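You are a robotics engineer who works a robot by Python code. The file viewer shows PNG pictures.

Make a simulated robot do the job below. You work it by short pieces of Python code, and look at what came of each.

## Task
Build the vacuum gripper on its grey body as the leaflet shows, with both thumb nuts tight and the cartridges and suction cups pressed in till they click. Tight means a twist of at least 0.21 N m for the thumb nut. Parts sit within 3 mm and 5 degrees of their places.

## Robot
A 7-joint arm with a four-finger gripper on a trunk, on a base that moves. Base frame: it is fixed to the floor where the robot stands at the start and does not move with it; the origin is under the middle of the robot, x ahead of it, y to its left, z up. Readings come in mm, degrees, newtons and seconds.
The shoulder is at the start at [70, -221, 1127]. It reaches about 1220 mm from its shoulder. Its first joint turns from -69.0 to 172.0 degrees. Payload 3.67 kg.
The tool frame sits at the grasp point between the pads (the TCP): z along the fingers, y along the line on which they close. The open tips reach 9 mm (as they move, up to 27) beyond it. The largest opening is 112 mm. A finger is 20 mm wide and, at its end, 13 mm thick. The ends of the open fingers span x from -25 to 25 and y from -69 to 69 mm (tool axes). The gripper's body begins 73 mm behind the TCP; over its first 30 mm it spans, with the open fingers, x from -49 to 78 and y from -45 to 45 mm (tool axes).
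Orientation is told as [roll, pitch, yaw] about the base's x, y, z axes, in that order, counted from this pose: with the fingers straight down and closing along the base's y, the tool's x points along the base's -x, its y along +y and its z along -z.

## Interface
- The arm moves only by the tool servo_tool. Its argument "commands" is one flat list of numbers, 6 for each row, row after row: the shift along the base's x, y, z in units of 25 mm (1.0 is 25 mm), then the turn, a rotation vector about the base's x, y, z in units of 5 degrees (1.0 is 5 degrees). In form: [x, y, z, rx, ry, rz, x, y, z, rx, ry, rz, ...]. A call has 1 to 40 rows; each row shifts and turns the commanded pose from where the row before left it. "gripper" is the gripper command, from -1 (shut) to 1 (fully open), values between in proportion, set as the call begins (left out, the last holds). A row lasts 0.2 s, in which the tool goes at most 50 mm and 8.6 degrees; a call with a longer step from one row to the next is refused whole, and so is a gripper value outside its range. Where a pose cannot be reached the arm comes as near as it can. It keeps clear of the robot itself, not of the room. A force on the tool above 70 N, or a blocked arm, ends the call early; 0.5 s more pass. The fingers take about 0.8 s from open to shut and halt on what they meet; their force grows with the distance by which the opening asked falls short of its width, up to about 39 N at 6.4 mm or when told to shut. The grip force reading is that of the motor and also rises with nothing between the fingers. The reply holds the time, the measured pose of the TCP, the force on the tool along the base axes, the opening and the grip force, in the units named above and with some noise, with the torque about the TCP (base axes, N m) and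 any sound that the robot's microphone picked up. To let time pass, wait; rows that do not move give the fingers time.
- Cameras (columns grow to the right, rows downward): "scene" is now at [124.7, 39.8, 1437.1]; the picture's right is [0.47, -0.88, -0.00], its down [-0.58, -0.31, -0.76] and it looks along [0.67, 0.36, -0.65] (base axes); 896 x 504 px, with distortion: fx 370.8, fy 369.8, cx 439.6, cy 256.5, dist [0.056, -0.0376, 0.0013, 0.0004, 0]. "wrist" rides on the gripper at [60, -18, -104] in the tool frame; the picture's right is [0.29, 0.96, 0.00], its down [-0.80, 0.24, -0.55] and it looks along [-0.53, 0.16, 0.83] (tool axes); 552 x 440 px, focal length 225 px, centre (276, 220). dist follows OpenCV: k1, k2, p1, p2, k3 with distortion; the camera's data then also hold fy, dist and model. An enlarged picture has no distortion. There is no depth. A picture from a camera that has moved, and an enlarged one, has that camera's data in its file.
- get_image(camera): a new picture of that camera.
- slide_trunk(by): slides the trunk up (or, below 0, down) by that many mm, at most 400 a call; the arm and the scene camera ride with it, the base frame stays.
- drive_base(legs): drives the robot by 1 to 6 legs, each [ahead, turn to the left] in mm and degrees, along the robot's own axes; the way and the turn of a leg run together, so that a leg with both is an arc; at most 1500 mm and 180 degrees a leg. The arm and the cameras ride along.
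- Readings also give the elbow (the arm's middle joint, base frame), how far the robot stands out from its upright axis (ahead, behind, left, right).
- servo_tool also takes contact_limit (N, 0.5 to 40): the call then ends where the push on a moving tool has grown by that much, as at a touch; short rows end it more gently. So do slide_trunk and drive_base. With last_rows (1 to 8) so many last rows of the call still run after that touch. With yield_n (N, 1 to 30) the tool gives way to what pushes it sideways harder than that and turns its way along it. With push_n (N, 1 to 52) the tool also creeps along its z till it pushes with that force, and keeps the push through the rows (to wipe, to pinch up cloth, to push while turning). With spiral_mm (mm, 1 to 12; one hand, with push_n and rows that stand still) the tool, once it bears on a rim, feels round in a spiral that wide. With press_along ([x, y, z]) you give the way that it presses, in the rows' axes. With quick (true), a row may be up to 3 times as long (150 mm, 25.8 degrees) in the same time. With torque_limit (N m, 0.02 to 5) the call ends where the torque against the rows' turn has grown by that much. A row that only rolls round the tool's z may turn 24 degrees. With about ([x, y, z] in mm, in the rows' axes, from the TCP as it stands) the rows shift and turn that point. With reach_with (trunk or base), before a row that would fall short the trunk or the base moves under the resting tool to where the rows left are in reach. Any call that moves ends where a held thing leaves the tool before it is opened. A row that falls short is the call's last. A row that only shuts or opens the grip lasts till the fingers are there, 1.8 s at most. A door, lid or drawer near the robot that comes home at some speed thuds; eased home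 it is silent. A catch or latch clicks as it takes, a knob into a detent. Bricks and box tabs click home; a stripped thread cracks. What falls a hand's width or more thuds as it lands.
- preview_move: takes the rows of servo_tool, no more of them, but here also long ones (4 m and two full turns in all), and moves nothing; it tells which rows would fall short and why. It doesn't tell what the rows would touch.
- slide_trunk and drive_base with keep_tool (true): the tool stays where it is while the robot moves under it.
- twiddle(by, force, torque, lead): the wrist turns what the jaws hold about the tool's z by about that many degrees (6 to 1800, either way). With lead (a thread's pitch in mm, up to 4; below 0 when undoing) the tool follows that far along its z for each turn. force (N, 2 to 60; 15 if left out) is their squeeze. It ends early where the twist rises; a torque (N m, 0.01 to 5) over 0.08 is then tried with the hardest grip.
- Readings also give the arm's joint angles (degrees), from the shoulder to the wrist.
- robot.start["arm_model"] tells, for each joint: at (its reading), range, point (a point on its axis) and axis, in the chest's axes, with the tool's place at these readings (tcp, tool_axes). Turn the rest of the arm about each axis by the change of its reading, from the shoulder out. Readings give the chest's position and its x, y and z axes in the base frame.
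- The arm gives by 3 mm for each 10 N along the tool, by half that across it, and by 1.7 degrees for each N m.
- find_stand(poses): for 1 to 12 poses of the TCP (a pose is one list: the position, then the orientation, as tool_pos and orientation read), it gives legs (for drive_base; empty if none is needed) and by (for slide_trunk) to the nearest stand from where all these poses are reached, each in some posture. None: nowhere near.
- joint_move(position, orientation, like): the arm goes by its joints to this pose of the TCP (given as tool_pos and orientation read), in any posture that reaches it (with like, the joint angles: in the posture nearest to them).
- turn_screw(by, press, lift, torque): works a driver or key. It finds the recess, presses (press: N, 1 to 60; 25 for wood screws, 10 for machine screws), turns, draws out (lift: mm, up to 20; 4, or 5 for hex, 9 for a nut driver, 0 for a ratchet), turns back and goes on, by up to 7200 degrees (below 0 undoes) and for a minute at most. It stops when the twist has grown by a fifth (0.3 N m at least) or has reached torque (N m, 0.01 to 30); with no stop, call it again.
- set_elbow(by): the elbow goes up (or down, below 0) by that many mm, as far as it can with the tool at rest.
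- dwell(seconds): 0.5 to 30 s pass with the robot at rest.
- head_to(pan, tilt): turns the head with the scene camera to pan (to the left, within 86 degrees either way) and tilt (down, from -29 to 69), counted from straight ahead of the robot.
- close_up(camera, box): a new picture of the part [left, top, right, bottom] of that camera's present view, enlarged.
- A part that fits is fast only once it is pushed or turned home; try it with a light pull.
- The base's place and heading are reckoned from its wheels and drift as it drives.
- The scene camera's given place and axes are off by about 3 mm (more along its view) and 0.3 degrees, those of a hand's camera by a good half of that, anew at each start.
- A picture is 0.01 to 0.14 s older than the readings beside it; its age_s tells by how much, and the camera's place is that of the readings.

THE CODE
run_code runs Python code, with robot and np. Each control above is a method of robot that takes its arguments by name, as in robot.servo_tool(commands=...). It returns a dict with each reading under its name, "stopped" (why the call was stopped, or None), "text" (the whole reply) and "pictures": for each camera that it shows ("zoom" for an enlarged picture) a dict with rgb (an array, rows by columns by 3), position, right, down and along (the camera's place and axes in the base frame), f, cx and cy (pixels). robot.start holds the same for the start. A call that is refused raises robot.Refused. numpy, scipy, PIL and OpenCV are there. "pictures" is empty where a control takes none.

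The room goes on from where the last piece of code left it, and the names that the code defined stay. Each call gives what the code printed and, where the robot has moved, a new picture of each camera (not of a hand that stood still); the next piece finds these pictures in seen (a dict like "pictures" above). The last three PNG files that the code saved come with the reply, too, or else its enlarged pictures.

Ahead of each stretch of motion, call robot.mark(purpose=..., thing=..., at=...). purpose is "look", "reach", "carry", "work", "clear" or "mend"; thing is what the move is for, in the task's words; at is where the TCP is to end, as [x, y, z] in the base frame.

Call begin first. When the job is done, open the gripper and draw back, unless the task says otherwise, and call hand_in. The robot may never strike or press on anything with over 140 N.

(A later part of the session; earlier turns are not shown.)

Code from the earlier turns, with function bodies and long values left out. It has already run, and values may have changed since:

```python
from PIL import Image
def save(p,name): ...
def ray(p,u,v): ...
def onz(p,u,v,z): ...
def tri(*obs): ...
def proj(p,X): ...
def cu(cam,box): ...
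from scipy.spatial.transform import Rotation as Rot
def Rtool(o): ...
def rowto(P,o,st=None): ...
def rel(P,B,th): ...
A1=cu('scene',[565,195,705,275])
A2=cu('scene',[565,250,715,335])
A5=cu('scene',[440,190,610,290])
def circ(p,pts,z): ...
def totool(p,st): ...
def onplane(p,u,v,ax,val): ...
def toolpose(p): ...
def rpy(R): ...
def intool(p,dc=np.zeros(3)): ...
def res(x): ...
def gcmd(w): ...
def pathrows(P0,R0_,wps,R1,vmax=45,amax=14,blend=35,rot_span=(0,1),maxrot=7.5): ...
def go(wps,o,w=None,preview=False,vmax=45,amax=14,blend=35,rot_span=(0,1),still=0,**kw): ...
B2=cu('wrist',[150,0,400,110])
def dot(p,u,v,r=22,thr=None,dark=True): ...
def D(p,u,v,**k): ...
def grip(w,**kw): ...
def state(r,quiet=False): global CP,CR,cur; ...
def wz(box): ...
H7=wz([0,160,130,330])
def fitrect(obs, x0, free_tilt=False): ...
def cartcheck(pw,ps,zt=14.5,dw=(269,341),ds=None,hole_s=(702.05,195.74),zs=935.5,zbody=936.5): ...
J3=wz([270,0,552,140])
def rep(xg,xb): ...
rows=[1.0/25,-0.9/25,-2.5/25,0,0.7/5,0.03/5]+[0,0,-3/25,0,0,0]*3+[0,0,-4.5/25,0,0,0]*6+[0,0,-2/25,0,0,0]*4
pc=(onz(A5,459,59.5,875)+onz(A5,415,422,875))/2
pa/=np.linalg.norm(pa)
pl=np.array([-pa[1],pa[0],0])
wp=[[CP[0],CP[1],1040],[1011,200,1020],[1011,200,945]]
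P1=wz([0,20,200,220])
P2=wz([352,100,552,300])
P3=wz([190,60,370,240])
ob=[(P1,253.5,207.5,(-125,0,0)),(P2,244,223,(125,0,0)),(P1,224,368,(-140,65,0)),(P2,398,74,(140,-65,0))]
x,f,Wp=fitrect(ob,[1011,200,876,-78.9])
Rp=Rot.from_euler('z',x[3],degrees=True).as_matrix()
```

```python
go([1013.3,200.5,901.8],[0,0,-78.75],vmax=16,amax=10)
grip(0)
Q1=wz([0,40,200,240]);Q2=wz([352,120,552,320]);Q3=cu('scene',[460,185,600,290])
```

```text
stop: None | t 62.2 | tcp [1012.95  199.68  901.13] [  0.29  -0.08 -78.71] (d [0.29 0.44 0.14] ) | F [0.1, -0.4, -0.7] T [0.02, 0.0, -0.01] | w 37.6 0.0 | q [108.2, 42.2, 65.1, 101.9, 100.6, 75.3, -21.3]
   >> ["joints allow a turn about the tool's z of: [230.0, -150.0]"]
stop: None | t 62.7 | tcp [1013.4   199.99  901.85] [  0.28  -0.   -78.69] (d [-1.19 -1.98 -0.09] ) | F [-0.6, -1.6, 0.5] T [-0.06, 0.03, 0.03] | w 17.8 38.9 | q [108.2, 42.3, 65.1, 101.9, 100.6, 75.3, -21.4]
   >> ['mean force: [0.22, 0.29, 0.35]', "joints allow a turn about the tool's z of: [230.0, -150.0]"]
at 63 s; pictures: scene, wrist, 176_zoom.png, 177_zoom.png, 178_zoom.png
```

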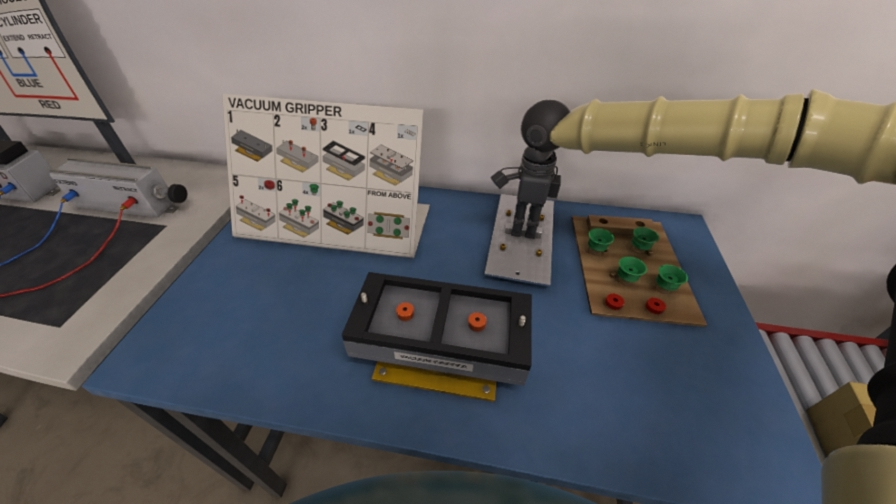

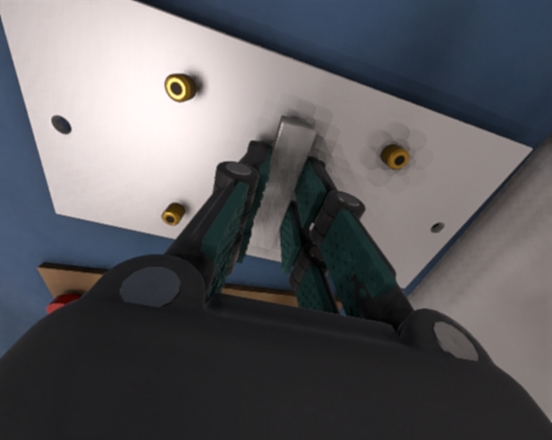

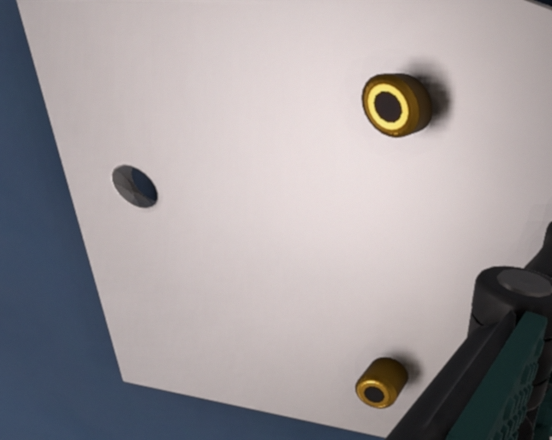

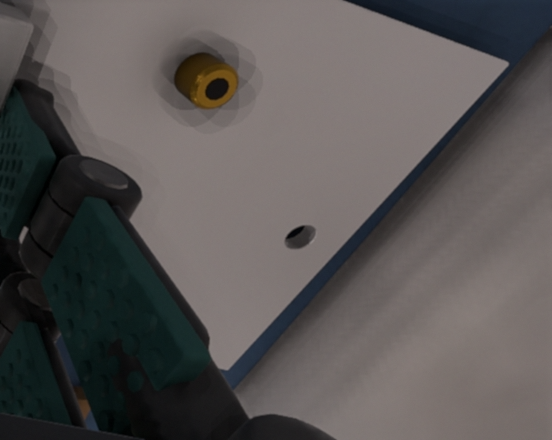

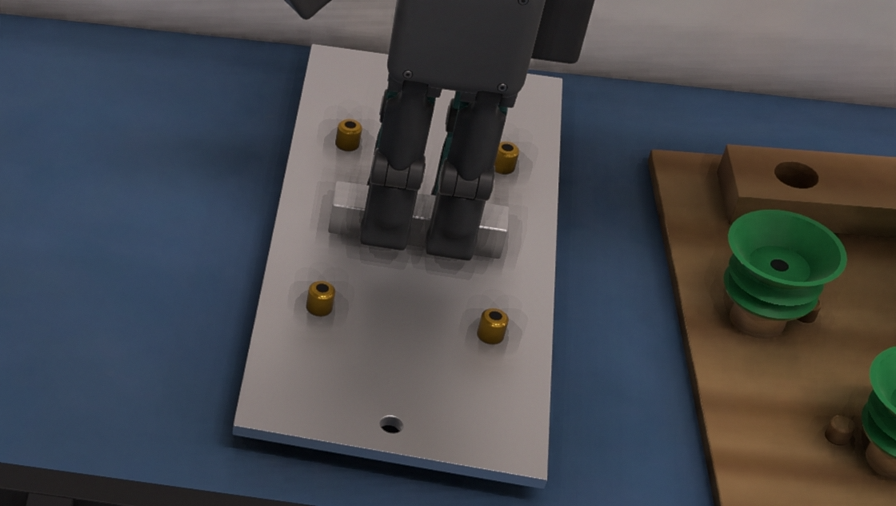

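```python
ob=[(Q1,135,186,(-125,0,0)),(Q2,300.5,237,(125,0,0)),(Q1,123,380,(-140,65,0)),(Q2,509,62,(140,-65,0))]
x,f,Wp=fitrect(ob,[1011,200,876,-78.9]);print(x,f)
ct=CR.T@(x[:3]-CP);dy=x[3]-rpy(CR)[2];print(ct,dy)
o=[0,0,14.55-dy];tgt=np.array([681.6,251.8,0])-Rtool(o)@ct;tgt[2]=1020;print(tgt)
robot.mark(purpose="carry",thing="plate onto the studs",at=[float(tgt[0]),float(tgt[1]),989])
wp=[[CP[0],CP[1],1050],[tgt[0],tgt[1],1050],tgt]
go(wp,o,blend=[60,30],vmax=32,amax=10,rot_span=(0.22,0.88))
O1=wz([0,40,200,240]);O2=wz([352,120,552,320]);O3=cu('scene',[325,250,555,400])
```

```text
[1012.48  201.5   871.64  -78.67] [-4.5 -1.5  1.1  0.   5.6  0.4 -0.8  1.3]
[ 1.66 -0.75 30.2 ] 0.02526050826689641
[ 683.02  252.94 1020.  ]
stop: None | t 67.6 | tcp [ 682.9   252.82 1019.85] [-0.11 -0.4  14.35] (d [-0.21 -1.24 -0.89] ) | F [-0.7, 0.5, -6.8] T [-0.01, -0.03, 0.02] | w 17.8 38.9 | q [113.4, 33.2, 82.5, 131.6, 107.9, 81.7, -74.1]
   >> ["joints allow a turn about the tool's z of: [290.0, -100.0]"]
at 68 s; pictures: scene, wrist, 182_zoom.png, 183_zoom.png, 184_zoom.png
```

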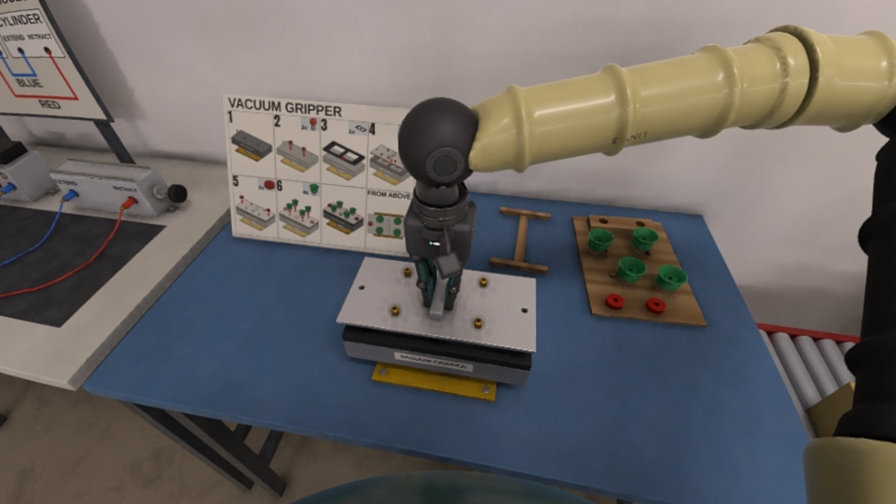

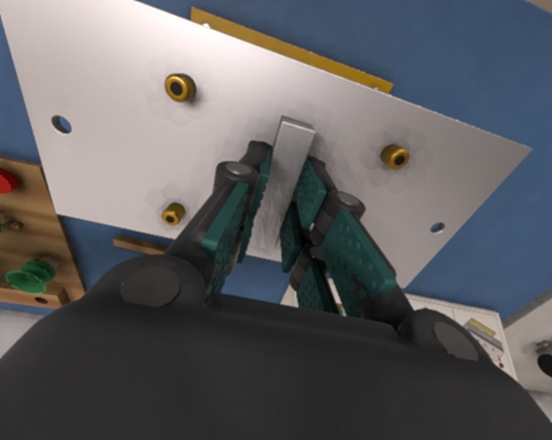

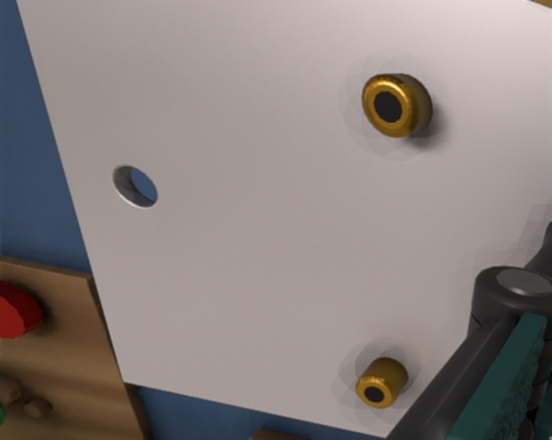

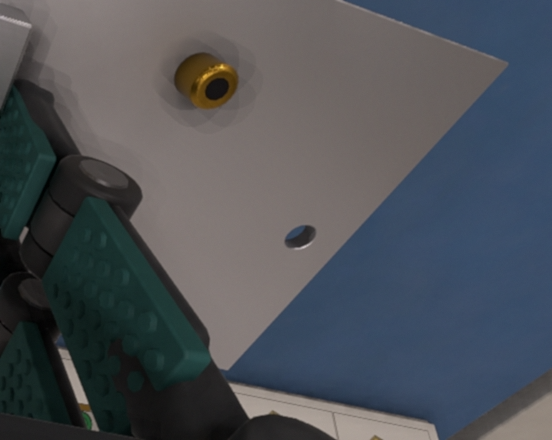

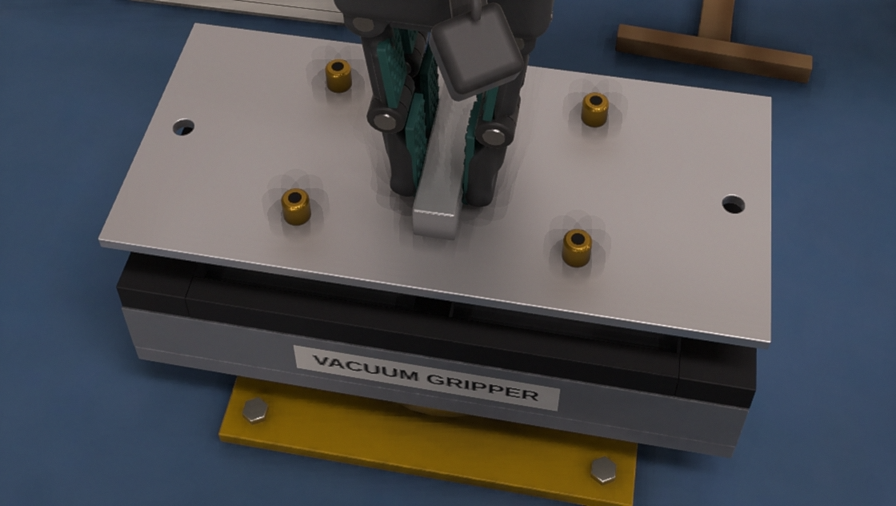

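```python
obg=[(O3,99,239,(140,-65,0)),(O3,771,341,(-140,-65,0)),(O3,771,97,(-140,65,0)),(O3,195,23,(140,65,0)),(O3,183.5,127,(125,0,0)),(O3,733.5,204,(-125,0,0))]
xg,f,_=fitrect(obg,[685,250,993,14.5]);print(xg,f)
xt=fitrect(obg,[685,250,993,14.5],True);print(xt[:2])
obb=[(O3,122,308.5,(140,-65,0)),(O3,747.5,410.5,(-140,-65,0))]
xb0=np.array([687.69,252.47,935.59,14.27])
def Wx(x,m): return x[:3]+Rot.from_euler('z',x[3],degrees=True).as_matrix()@np.array([m[1],m[0],m[2]])
dd=np.mean([onz(p,u,v,xb0[2])-Wx(xb0,m) for p,u,v,m in obb],0);print('body shift in this picture',dd)
rep(xg,xb0+np.r_[dd,0])
print('by hand pose',CP+CR@ct)
```

```text
[688.5  252.61 989.47  14.41] [-0.  -0.9  0.1 -0.6 -0.9  0.8  0.4  0.8 -1.  -0.   1.4  0.1]
(array([688.61, 252.72, 989.31,  14.34,  -0.1 ,  -0.66]), array([ 0.3, -0.1, -0.5,  0.1, -0.7, -0.1,  0.4,  0.1, -0.8,  0. ,  1.2,
        0. ]))
body shift in this picture [-0.21 -0.14  0.  ]
  body-gasket xy [-1.02 -0.28] dz -53.9 dyaw -0.14
by hand pose [681.7  251.68 989.64]
at 68 s; pictures: none, as the robot has not moved
```

```python
rows=[-0.6/25,-0.2/25,-4/25,0,0.5/5,-0.05/5]+[0,0,-3.5/25,0,0,0]*4+[0,0,-4/25,0,0,0]*3+[0,0,-2/25,0,0,0]*5
r=state(robot.servo_tool(commands=rows,contact_limit=8))
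O3=cu('scene',[325,250,555,400])
```

```text
stop: stopped in row 12: the force on the tool changed by as much as was asked; the commanded pose now lies on the row's line, as far along as the tool got | t 70.4 | tcp [682.2  252.51 988.53] [ 0.3  -0.03 14.36] (d [ 1.6  -0.82  0.14] ) | F [0.5, -1.0, -4.3] T [0.18, -0.03, 0.01] | w 17.8 39.5 | q [111.4, 33.2, 80.3, 132.6, 104.8, 79.6, -73.4]
   >> ["joints allow a turn about the tool's z of: [290.0, -100.0]", "stopped in row 12: the force on the tool changed by as much as was asked; the commanded pose now lies on the row's line, as far along as the tool got"]
at 70 s; pictures: scene, wrist, 188_zoom.png
```

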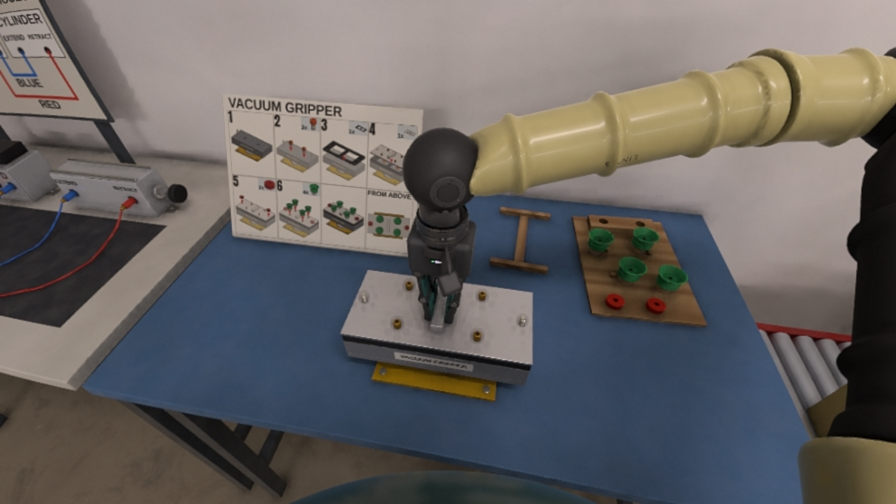

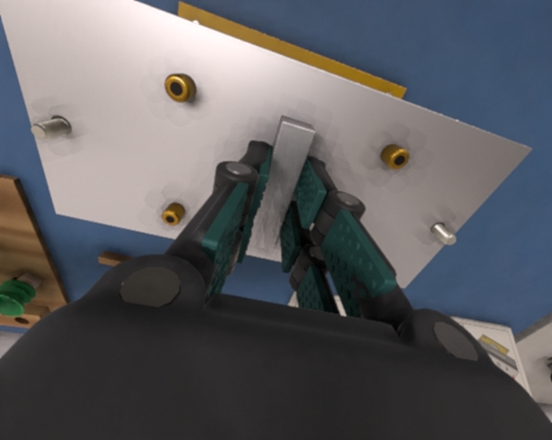

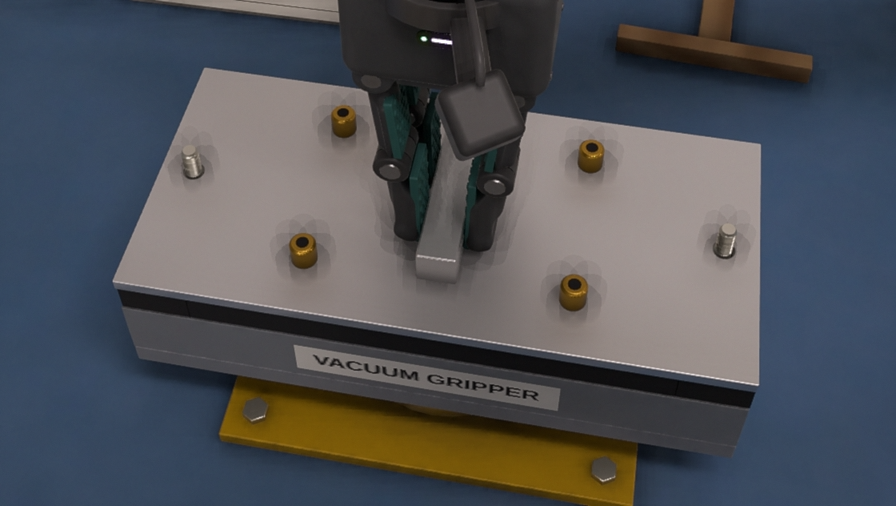

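```python
A2b=cu('scene',[590,280,680,330])
print(tri((H7,116,101),(A2,309,299)))
for z in (868,871,874):
    print(z,onz(A2,309,299,z),onz(A2,546,321,z),onz(H7,116,101,z),circ(A2,[(255,285),(297,261),(361,310),(320,339)],z)[1])
print('board corner',tri((H7,233,57),(A2,168,377)))
for n,(p,u,v) in dict(cup1=(A1,233,288),cup2=(A1,507,279),cup3=(A2,397,120),cup4=(A2,625,168)).items(): print(n,onz(*D(p,u,v),893))
print('cup1',tri(D(B2,425,88),D(J3,*proj(J3,onz(B2,425,88,895)))), 'cup2',tri(D(B2,122,63),D(J3,*proj(J3,onz(B2,122,63,895)))))
```

```text
(array([900.9 ,  -8.71, 877.06]), [1.77, 1.77])
868 [912.12 -10.68 868.  ] [934.18 -80.58 868.  ] [907.87 -14.5  868.  ] 32.252500707063824
871 [909.22 -10.04 871.  ] [931.16 -79.57 871.  ] [904.72 -12.37 871.  ] 32.080670655427966
874 [906.31  -9.4  874.  ] [928.14 -78.57 874.  ] [901.58 -10.25 874.  ] 31.90884060363883
board corner (array([864.59,  25.3 , 860.04]), [2.93, 2.93])
cup1 [1043.68   42.84  893.  ]
cup2 [1086.66  -41.32  893.  ]
cup3 [979.36 -23.52 893.  ]
cup4 [987.23 -92.83 893.  ]
cup1 (array([1034.58,   42.02,  895.51]), [0.01, 0.01]) cup2 (array([1077.36,  -40.74,  896.16]), [0.04, 0.04])
at 70 s; pictures: 190_zoom.png
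```

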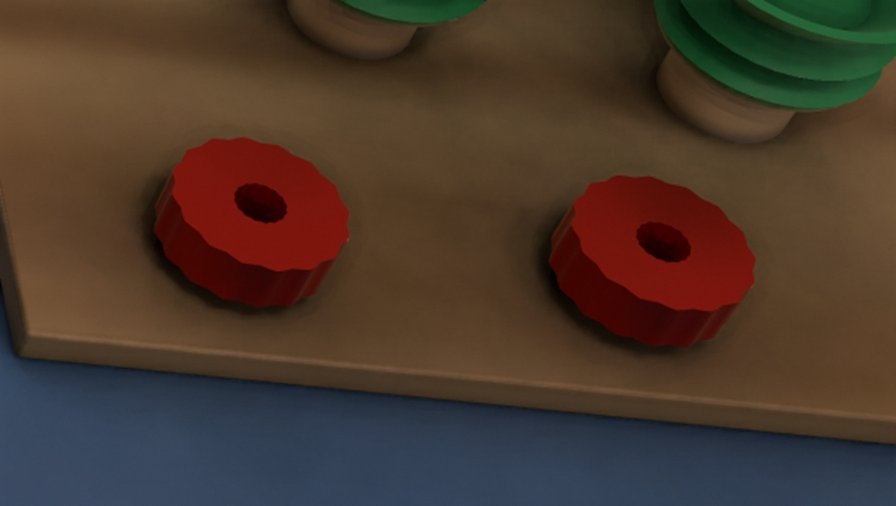

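```python
robot.mark(purpose="clear",thing="plate",at=[682,252,1030])
grip(54)
robot.mark(purpose="reach",thing="first thumb nut",at=[903,-10,889])
go([[CP[0],CP[1],1050],[903,-10,1025],[903,-10,920]],[0,0,14.5],blend=[30,70])
U1=wz([200,100,360,240]);U2=wz([70,60,250,240]);U3=cu('scene',[575,255,675,325])
```

```text
stop: None | t 71.2 | tcp [682.58 252.93 987.66] [ 0.28  0.03 14.35] (d [ 1.04 -1.05 -0.31] ) | F [0.3, -0.2, 0.3] T [-0.01, -0.01, -0.04] | w 54.0 0.1 | q [111.4, 33.1, 80.3, 132.5, 104.8, 79.5, -73.3]
   >> ['mean force: [0.09, -0.48, -1.45]', "joints allow a turn about the tool's z of: [290.0, -100.0]"]
stop: None | t 75.1 | tcp [903.45  -9.58 921.09] [ 0.15  0.13 14.43] (d [-0.5  -0.44  0.42] ) | F [0.4, -0.3, 0.5] T [-0.03, 0.0, 0.0] | w 54.0 0.1 | q [107.0, 71.0, 72.8, 126.9, 93.9, 85.8, -114.9]
   >> ["joints allow a turn about the tool's z of: [280.0, -50.0]"]
at 75 s; pictures: scene, wrist, 195_zoom.png, 196_zoom.png, 197_zoom.png
```

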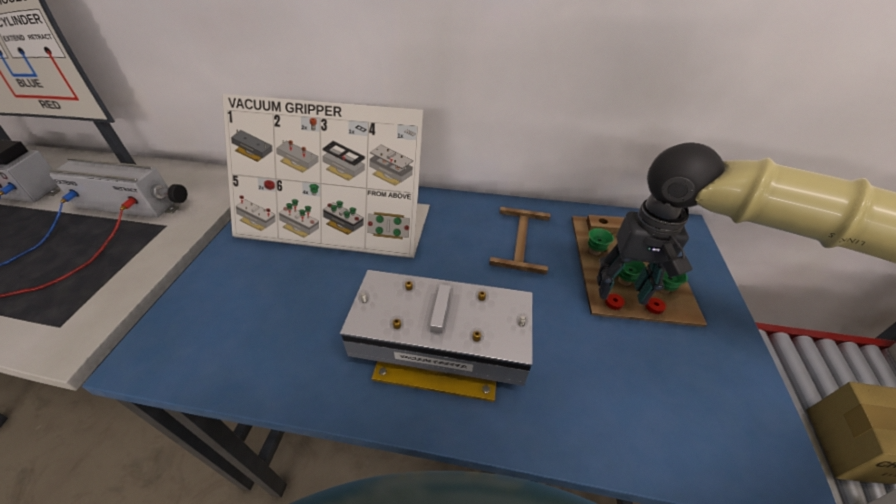

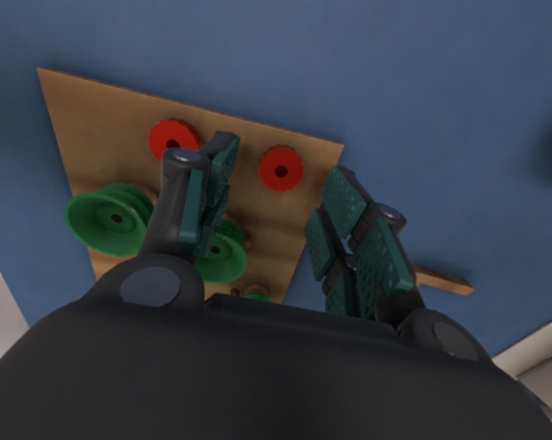

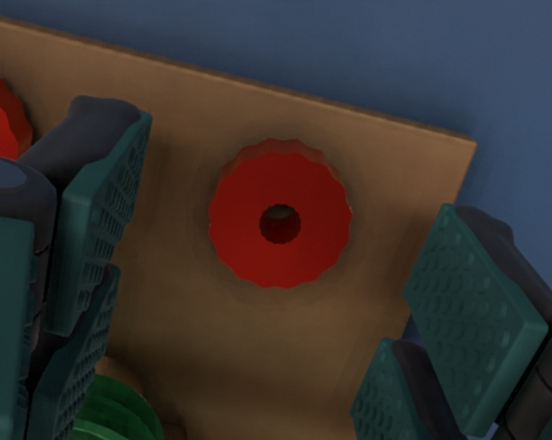

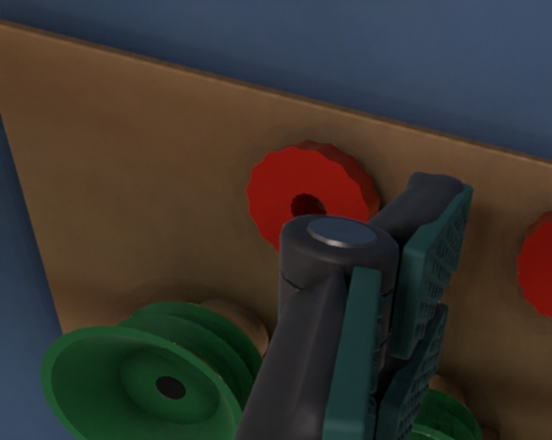

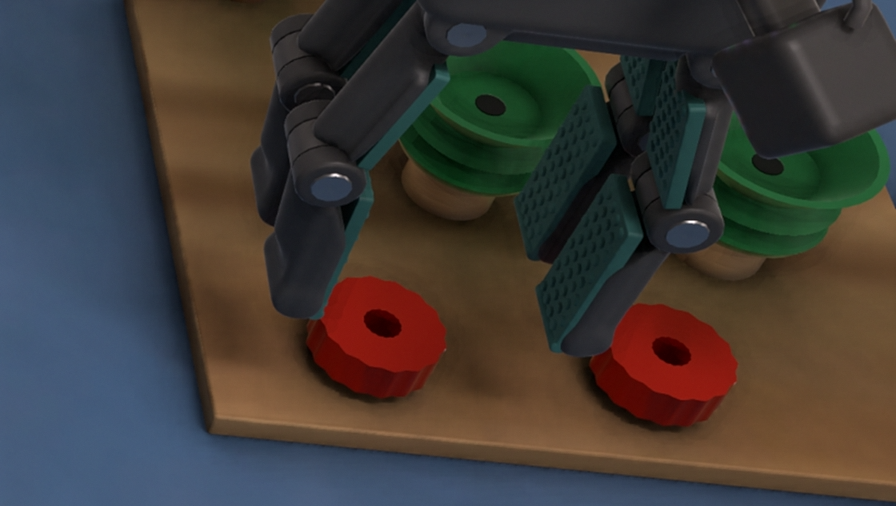

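```python
n1=D(U1,280,228,r=30,thr=75);print(n1[1:])
print('nut1',tri(n1,(H7,116,101)))
print('corner',tri((U1,476,142),(H7,233,57)))
for z in (868,870,872,874): print(z,onz(*n1,z),circ(U1,[(208,220),(352,218),(280,288),(280,153)],z),onz(U2,308,208,z))
Pc=onz(U3,382,323,872);d=Pc-U3['position'];d[2]=0;d/=np.linalg.norm(d)
for h in (0,10,12,14): print(h,proj(U3,Pc-16*d-[0,0,h]))
print('cup4',onz(*D(U2,170,387,r=22),895.8))
# scene vs hand: pad corners
for X in ([25,-27,22.5],[5,-27,22.5],[-5,-27,22.5],[-25,-27,22.5]): print(proj(U3,CP+CR@np.array(X)))
```

```text
(np.float64(279.6438986953185), np.float64(223.12739831158865))
nut1 (array([898.02,  -8.44, 876.8 ]), [0.56, 0.56])
corner (array([863.34,  24.77, 856.77]), [0.18, 0.18])
868 [900.36  -6.82 868.  ] (array([900.54,  -6.62]), np.float64(33.30579635555674)) [922.81 -80.26 868.  ]
870 [899.72  -7.27 870.  ] (array([899.9 ,  -7.07]), np.float64(32.8820166407801)) [921.88 -79.77 870.  ]
872 [899.08  -7.72 872.  ] (array([899.26,  -7.52]), np.float64(32.45823692597694)) [920.96 -79.29 872.  ]
874 [898.44  -8.17 874.  ] (array([898.62,  -7.98]), np.float64(32.03445721116478)) [920.03 -78.81 874.  ]
0 [361.51 361.82]
10 [349.12 385.34]
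12 [346.67 389.98]
14 [344.23 394.61]
cup4 [978.65 -91.77 895.8 ]
[543.91 363.59]
[528.48 301.34]
[520.99 271.16]
[506.48 212.62]
at 75 s; pictures: none, as the robot has not moved
```

```python
go([900.8,-6.9,889.0],[0,0,14.5],vmax=14,amax=10)
grip(0)
V1=wz([225,125,335,235]);V2=cu('scene',[580,265,660,325])
```

```text
stop: None | t 76.4 | tcp [901.3   -7.44 889.54] [-0.35  0.16 14.34] (d [0.2  0.28 0.12] ) | F [-0.4, -0.5, 0.4] T [0.0, 0.01, 0.02] | w 54.0 0.1 | q [105.1, 70.4, 70.8, 127.3, 91.0, 83.5, -113.8]
   >> ["joints allow a turn about the tool's z of: [280.0, -50.0]"]
stop: None | t 77.2 | tcp [900.94  -6.77 889.64] [-0.29  0.26 14.34] (d [ 1.52  0.55 -1.08] ) | F [0.3, -0.2, 0.5] T [-0.03, -0.01, -0.01] | w 31.2 38.3 | q [105.1, 70.3, 70.8, 127.3, 91.1, 83.5, -113.8]
   >> ['mean force: [-0.05, -0.21, 0.56]', "joints allow a turn about the tool's z of: [280.0, -50.0]"]
at 77 s; pictures: scene, wrist, 203_zoom.png, 204_zoom.png
```

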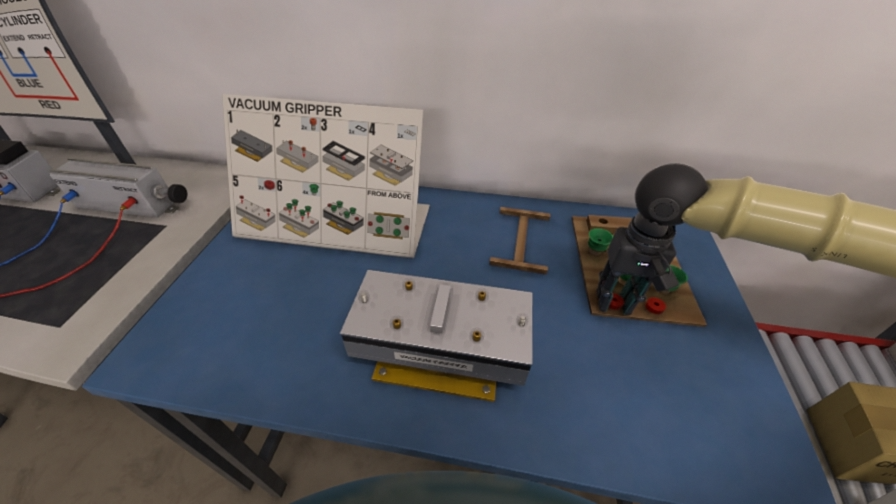

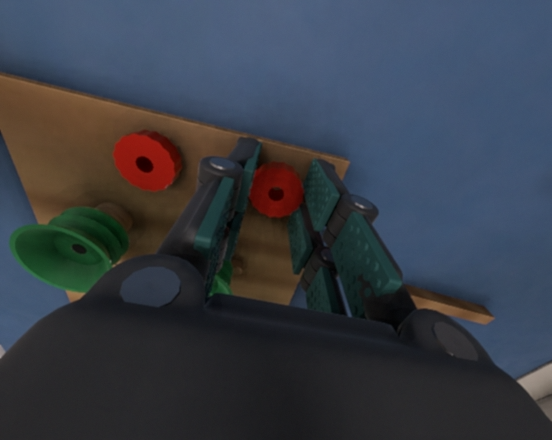

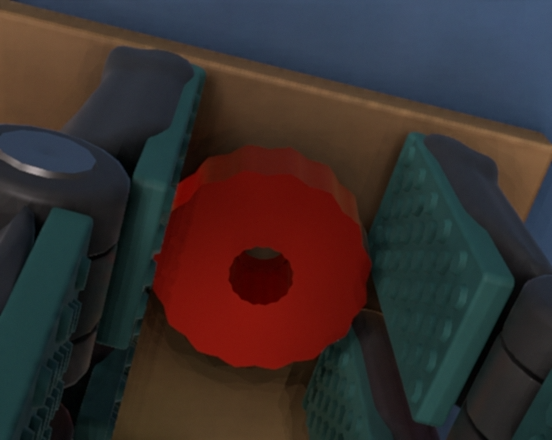

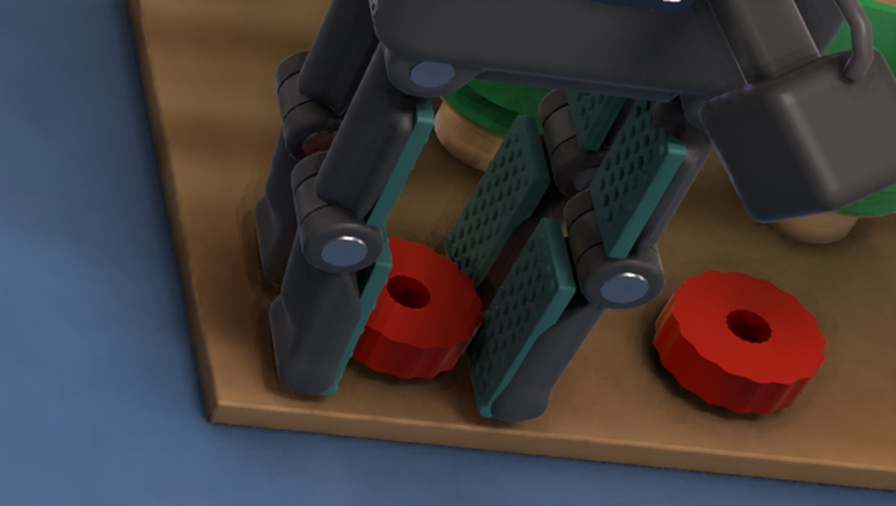

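```python
V3=wz([100,110,200,210]);print('nut2',onz(V3,*proj(V3,onz(seen['wrist'],144.5,164,872)),872))
nt=onplane(intool(V1),261,276,2,17.5);print(nt)
sR=np.array([713.0,130.8,972]);o=[0,0,14.5]
tgt=sR-Rtool(o)@nt;tgt[2]=1010;print(tgt)
robot.mark(purpose="carry",thing="first thumb nut to the right stud",at=[float(tgt[0]),float(tgt[1]),1001])
go([[CP[0],CP[1],1035],[tgt[0],tgt[1],1035],tgt],o,blend=[70,25],vmax=40,amax=12)
X1=wz([225,115,335,225]);X2=cu('scene',[490,285,570,340]);X3=wz([190,20,460,260])
```

```text
nut2 [922.19 -80.15 872.  ]
[ 0.55 -0.01 17.5 ]
[ 713.53  130.94 1010.  ]
stop: None | t 80.4 | tcp [ 713.34  130.61 1009.87] [ 0.08 -0.06 14.84] (d [ 0.13 -0.42 -0.74] ) | F [-0.1, 1.3, 0.4] T [0.01, 0.02, 0.01] | w 31.2 39.1 | q [114.2, 50.6, 80.6, 140.2, 106.9, 84.5, -82.8]
   >> ["joints allow a turn about the tool's z of: [310.0, -90.0]"]
at 80 s; pictures: scene, wrist, 209_zoom.png, 210_zoom.png, 211_zoom.png
```

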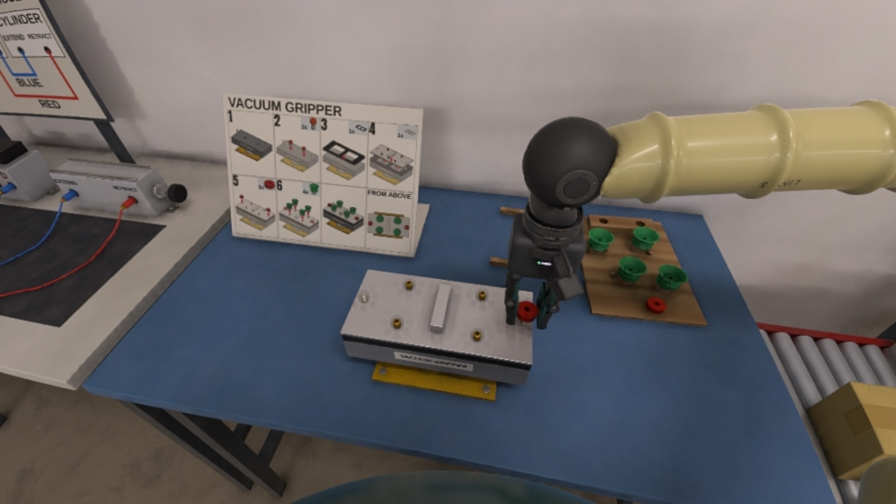

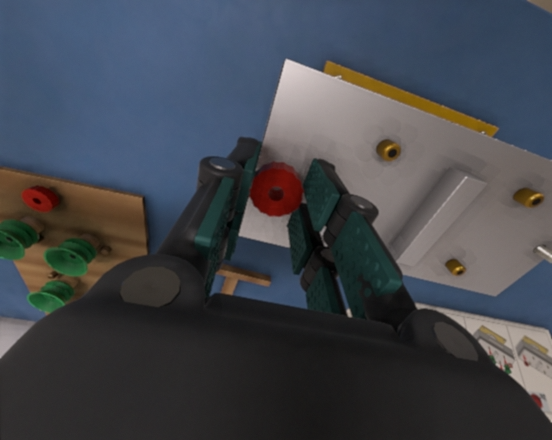

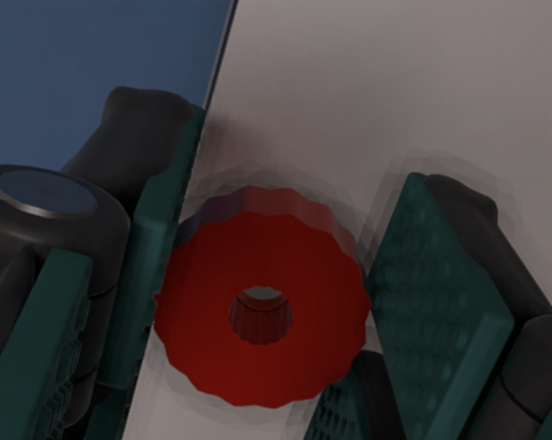

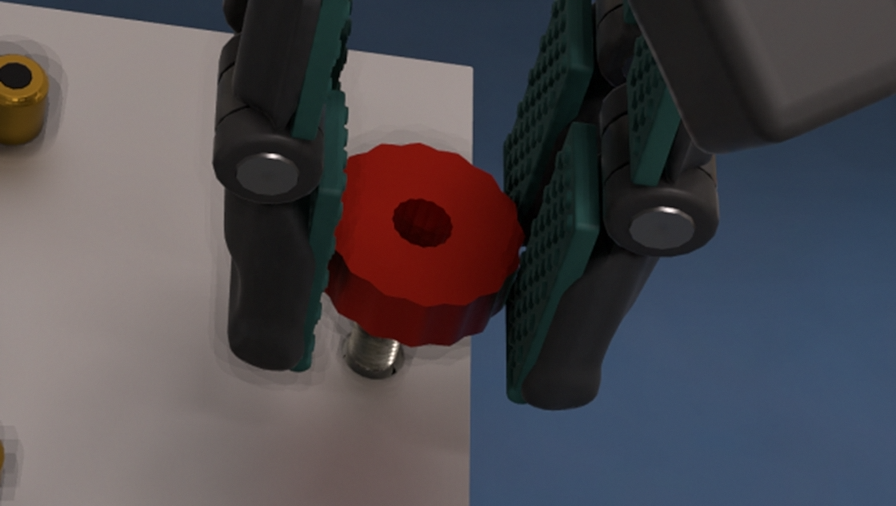

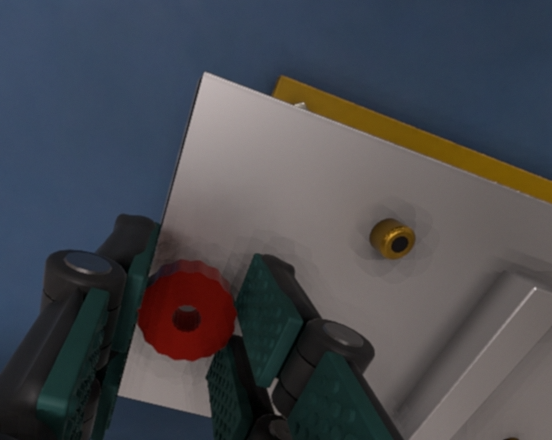

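```python
zn=CP[2]-17.5;print('nut',CP+CR@onplane(intool(X1),261,315.5,2,17.5))
print('scene: nut',onz(X2,422,222,zn-0.9),'plate hole',onz(X2,374,350,957.4),'corner',onz(X2,473,67,957.4))
print('scene earlier: stud top',onz(O3,728,229,971.3),'hole',onz(O3,725,249.5,957.4),'corner',onz(O3,761,144,957.4), 'L top',onz(O3,190,150,971.3),'L hole',onz(O3,193.5,171,957.4))
X4=wz([400,140,552,310])
ob=[(X3,204.5,72,(-140,-65,0)),(*D(X3,400,244,r=12,thr=60),(-60,-38,12))]
for (u,v),m in (((534,199),(60,-38,12)),((461,270),(60,38,12))):
    q=proj(X4,onz(seen['wrist'],u,v,970.3));ob.append((*D(X4,*q,r=14,thr=55),m))
x,f,Wp=fitrect(ob,[681,252,958,14.5]);print(x,f,Wp((-125,0,0)))
```

```text
nut [712.75 130.45 992.37]
scene: nut [720.41 129.37 991.47] plate hole [718.78 131.33 957.4 ] corner [785.29 131.78 957.4 ]
scene earlier: stud top [719.25 131.85 971.3 ] hole [718.39 130.75 957.4 ] corner [785.43 131.55 957.4 ] L top [658.61 373.6  971.3 ] L hole [657.21 373.11 957.4 ]
[679.38 252.43 956.3   14.97] [ 1.3  3.4 -3.1 -6.2  5.9  4.  -5.1 -1.8] [711.68 131.67 956.3 ]
at 80 s; pictures: 213_zoom.png
```

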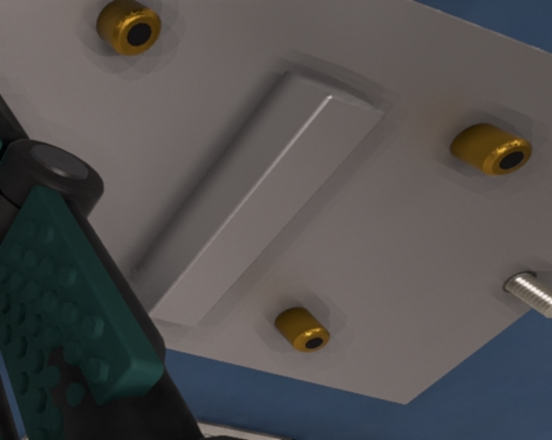

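```python
ob2=ob+[(X4,407,403,(140,65,0)),(X3,118,396,(-140,65,0))][:1]
x,f,Wp=fitrect(ob2,[681,252,958,14.5],True);print(x,f,Wp((-125,0,13)))
rows=[-1.3/25,1.8/25,-3/25,0,0,0]+[0,0,-2/25,0,0,0]*2+[0,0,-1.25/25,0,0,0]*12
r=state(robot.servo_tool(commands=rows,contact_limit=3))
X1=wz([225,115,335,225]);X2=cu('scene',[490,285,570,340])
zn=CP[2]-17.5;print('nut',CP+CR@onplane(intool(X1),261,315.5,2,17.5))
```

```text
[679.92 252.03 958.03  14.8   -0.99  -2.15] [-0.3  1.6  0.6 -5.2 -0.5  2.6 -0.4  6.   0.7 -5.2] [711.23 131.26 973.18]
stop: stopped in row 5: the force on the tool changed by as much as was asked; the commanded pose now lies on the row's line, as far along as the tool got | t 81.9 | tcp [ 710.81  132.59 1003.2 ] [ 0.   -0.1  14.85] (d [0.77 0.22 0.59] ) | F [0.0, -0.2, 1.1] T [-0.01, 0.03, 0.01] | w 31.2 39.1 | q [113.8, 50.2, 80.1, 140.4, 106.1, 84.0, -82.3]
   >> ["joints allow a turn about the tool's z of: [310.0, -90.0]", "stopped in row 5: the force on the tool changed by as much as was asked; the commanded pose now lies on the row's line, as far along as the tool got"]
nut [710.24 132.41 985.7 ]
at 82 s; pictures: scene, wrist, 216_zoom.png, 217_zoom.png
```

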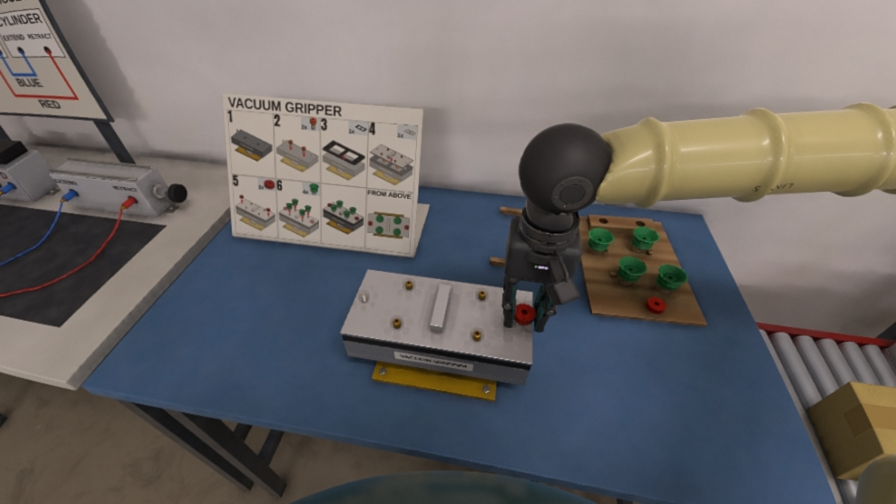

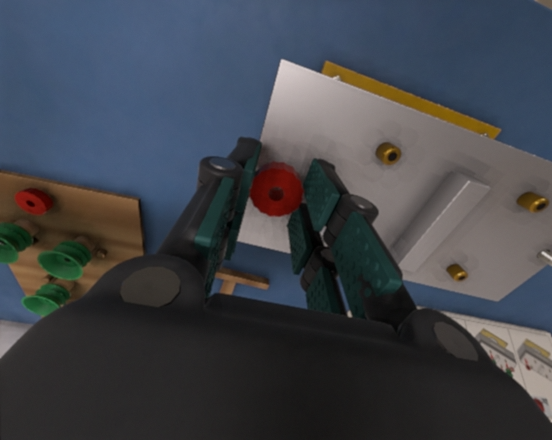

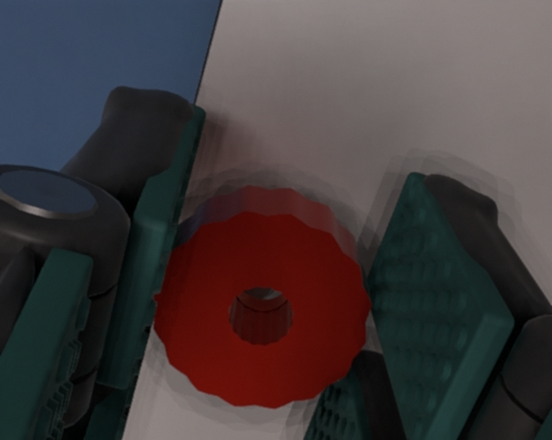

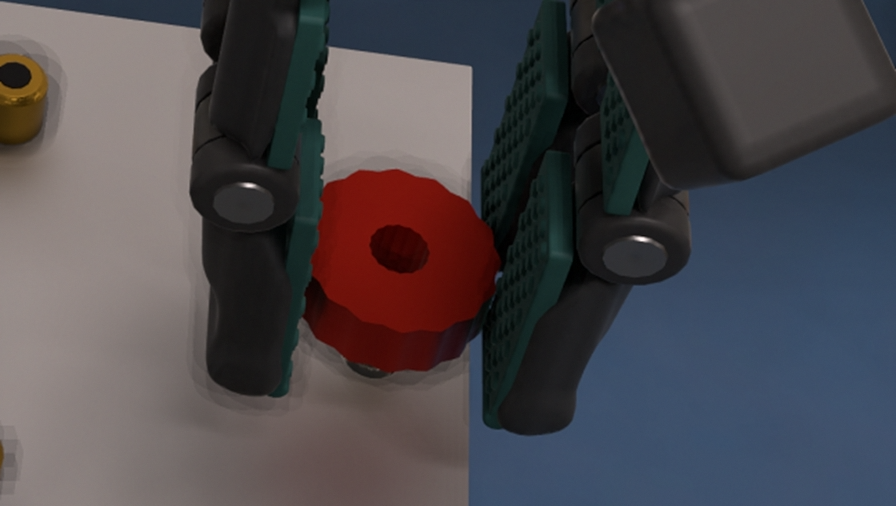

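```python
X5=wz([255,170,297,212])
print('scene: nut',onz(X2,399.5,248.5,zn-0.9),'corner',onz(X2,472,67,957.4))
X6=cu('scene',[508,300,544,330])
for z in (972,973):
  for ang in range(130,270,30):
    print(z,ang,proj(X5,np.array([711.4,131.9,z])+3*np.array([np.cos(np.radians(ang)),np.sin(np.radians(ang)),0])))
```

```text
scene: nut [719.1  131.44 984.8 ] corner [785.2  131.78 957.4 ]
972 130 [309.38 153.37]
972 160 [299.62 132.3 ]
972 190 [279.56 118.5 ]
972 220 [254.63 115.85]
972 250 [231.71 125.08]
973 130 [309.57 160.21]
973 160 [299.75 139.06]
973 190 [279.57 125.21]
973 220 [254.5  122.54]
973 250 [231.45 131.81]
at 82 s; pictures: 219_zoom.png, 220_zoom.png
```

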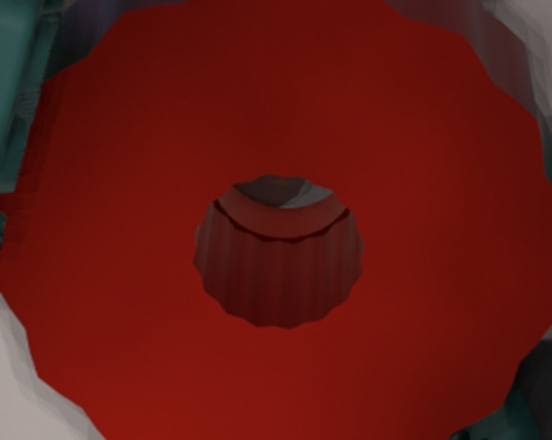

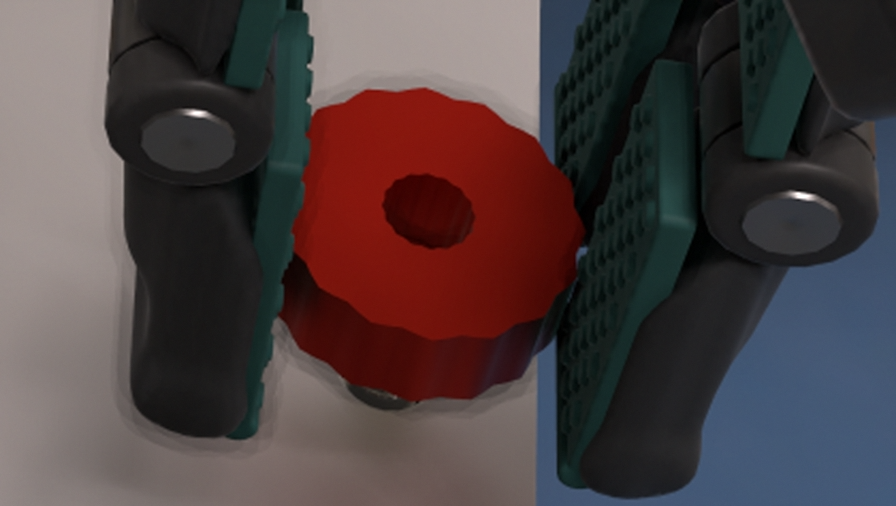

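```python
q=intool(X5);c=onplane(q,279,251,2,17.5);print(c)
pts=[onplane(q,u,v,2,17.5) for u,v in [(194,251),(363,251),(279,175),(279,328)]];print([np.round(np.linalg.norm(p-c),2) for p in pts])
far=np.array([-60,18,0])/62.64
for d in (0,8,10,12,13,14,15,16,17): print(d,proj(q,c+4.6*far+[0,0,d]),proj(q,c+[0,0,d]),proj(q,c+3*far+[0,0,d]))
im=Image.fromarray(np.clip(X5['rgb'].astype(float)*2.2,0,255).astype(np.uint8)).crop((180,150,380,340)).resize((800,760),Image.BICUBIC);im.save('bore.png')
N2z=cu('scene',[638,293,676,317]);save(N2z,'nut2.png')
```

```text
[ 0.58  0.01 17.5 ]
[np.float64(4.89), np.float64(4.84), np.float64(4.79), np.float64(5.05)]
0 [278.94 321.28] [279. 251.] [278.96 297.13]
8 [278.81 258.46] [278.86 190.34] [278.83 235.04]
10 [278.78 243.65] [278.83 176.05] [278.79 220.41]
12 [278.75 229.17] [278.79 162.09] [278.76 206.1 ]
13 [278.73 222.05] [278.78 155.23] [278.75 199.07]
14 [278.72 215.01] [278.76 148.45] [278.73 192.12]
15 [278.7  208.05] [278.75 141.74] [278.72 185.24]
16 [278.69 201.16] [278.73 135.11] [278.7  178.44]
17 [278.67 194.35] [278.72 128.55] [278.69 171.72]
at 82 s; pictures: bore.png, nut2.png
```

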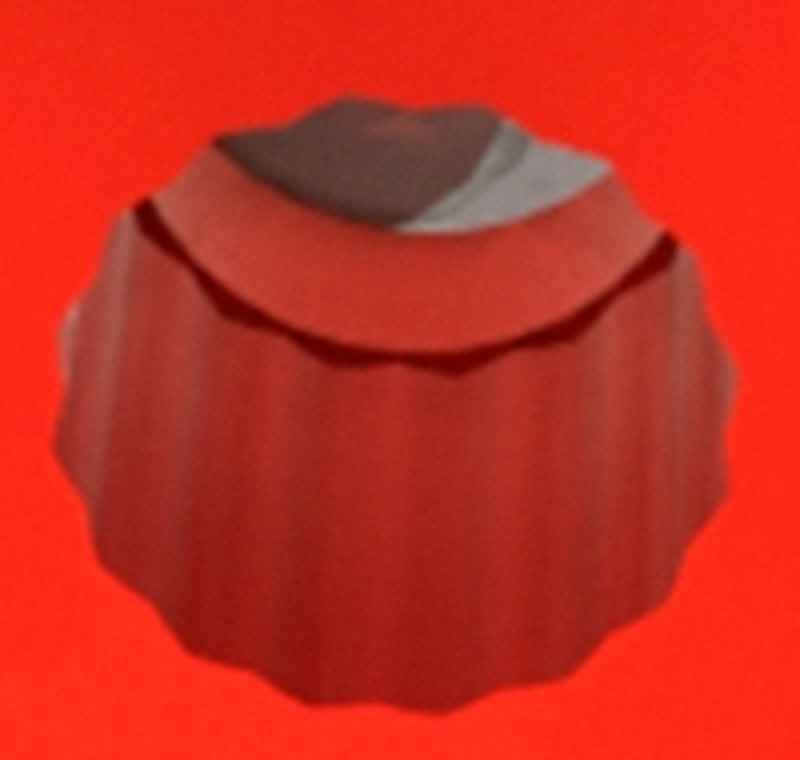

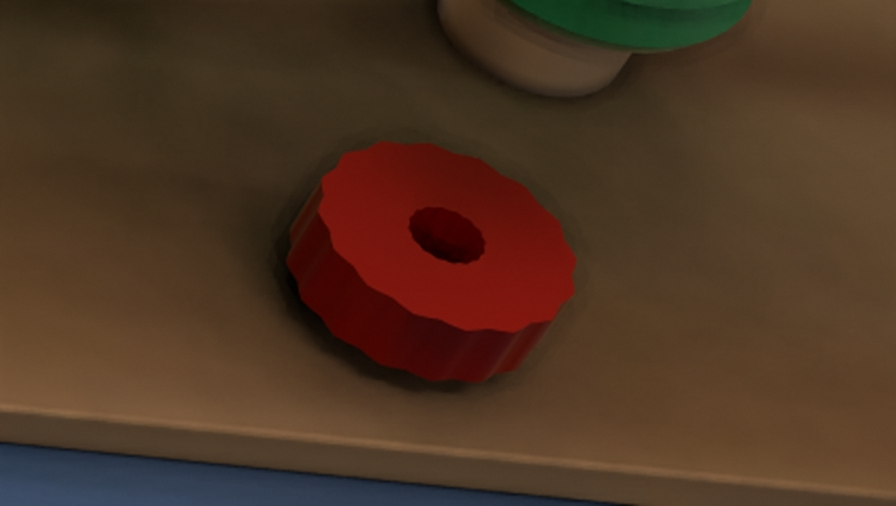

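```python
rows=[1.8/25,0.05/25,0,0,0,0]+[0,0,-1.25/25,0,0,0]*10
r=state(robot.servo_tool(commands=rows,contact_limit=4))
def bore():
    p=wz([255,170,297,212])
    Image.fromarray(np.clip(p['rgb'].astype(float)*2.2,0,255).astype(np.uint8)).crop((180,150,380,340)).resize((600,570),Image.BICUBIC).save('bore.png');return p
X5=bore();X2=cu('scene',[490,285,570,340]);save(X2,'sc.png')
```

```text
stop: stopped in row 10: the force on the tool changed by as much as was asked; the commanded pose now lies on the row's line, as far along as the tool got | t 84.4 | tcp [713.27 132.63 994.05] [-0.18 -0.12 14.88] (d [ 0.27  0.53 -0.29] ) | F [1.0, -2.9, -1.9] T [-0.11, 0.0, 0.04] | w 30.0 38.9 | q [113.2, 50.1, 79.3, 140.5, 104.9, 83.6, -82.2]
   >> ["joints allow a turn about the tool's z of: [310.0, -90.0]", "stopped in row 10: the force on the tool changed by as much as was asked; the commanded pose now lies on the row's line, as far along as the tool got"]
at 84 s; pictures: scene, wrist, bore.png, sc.png
```

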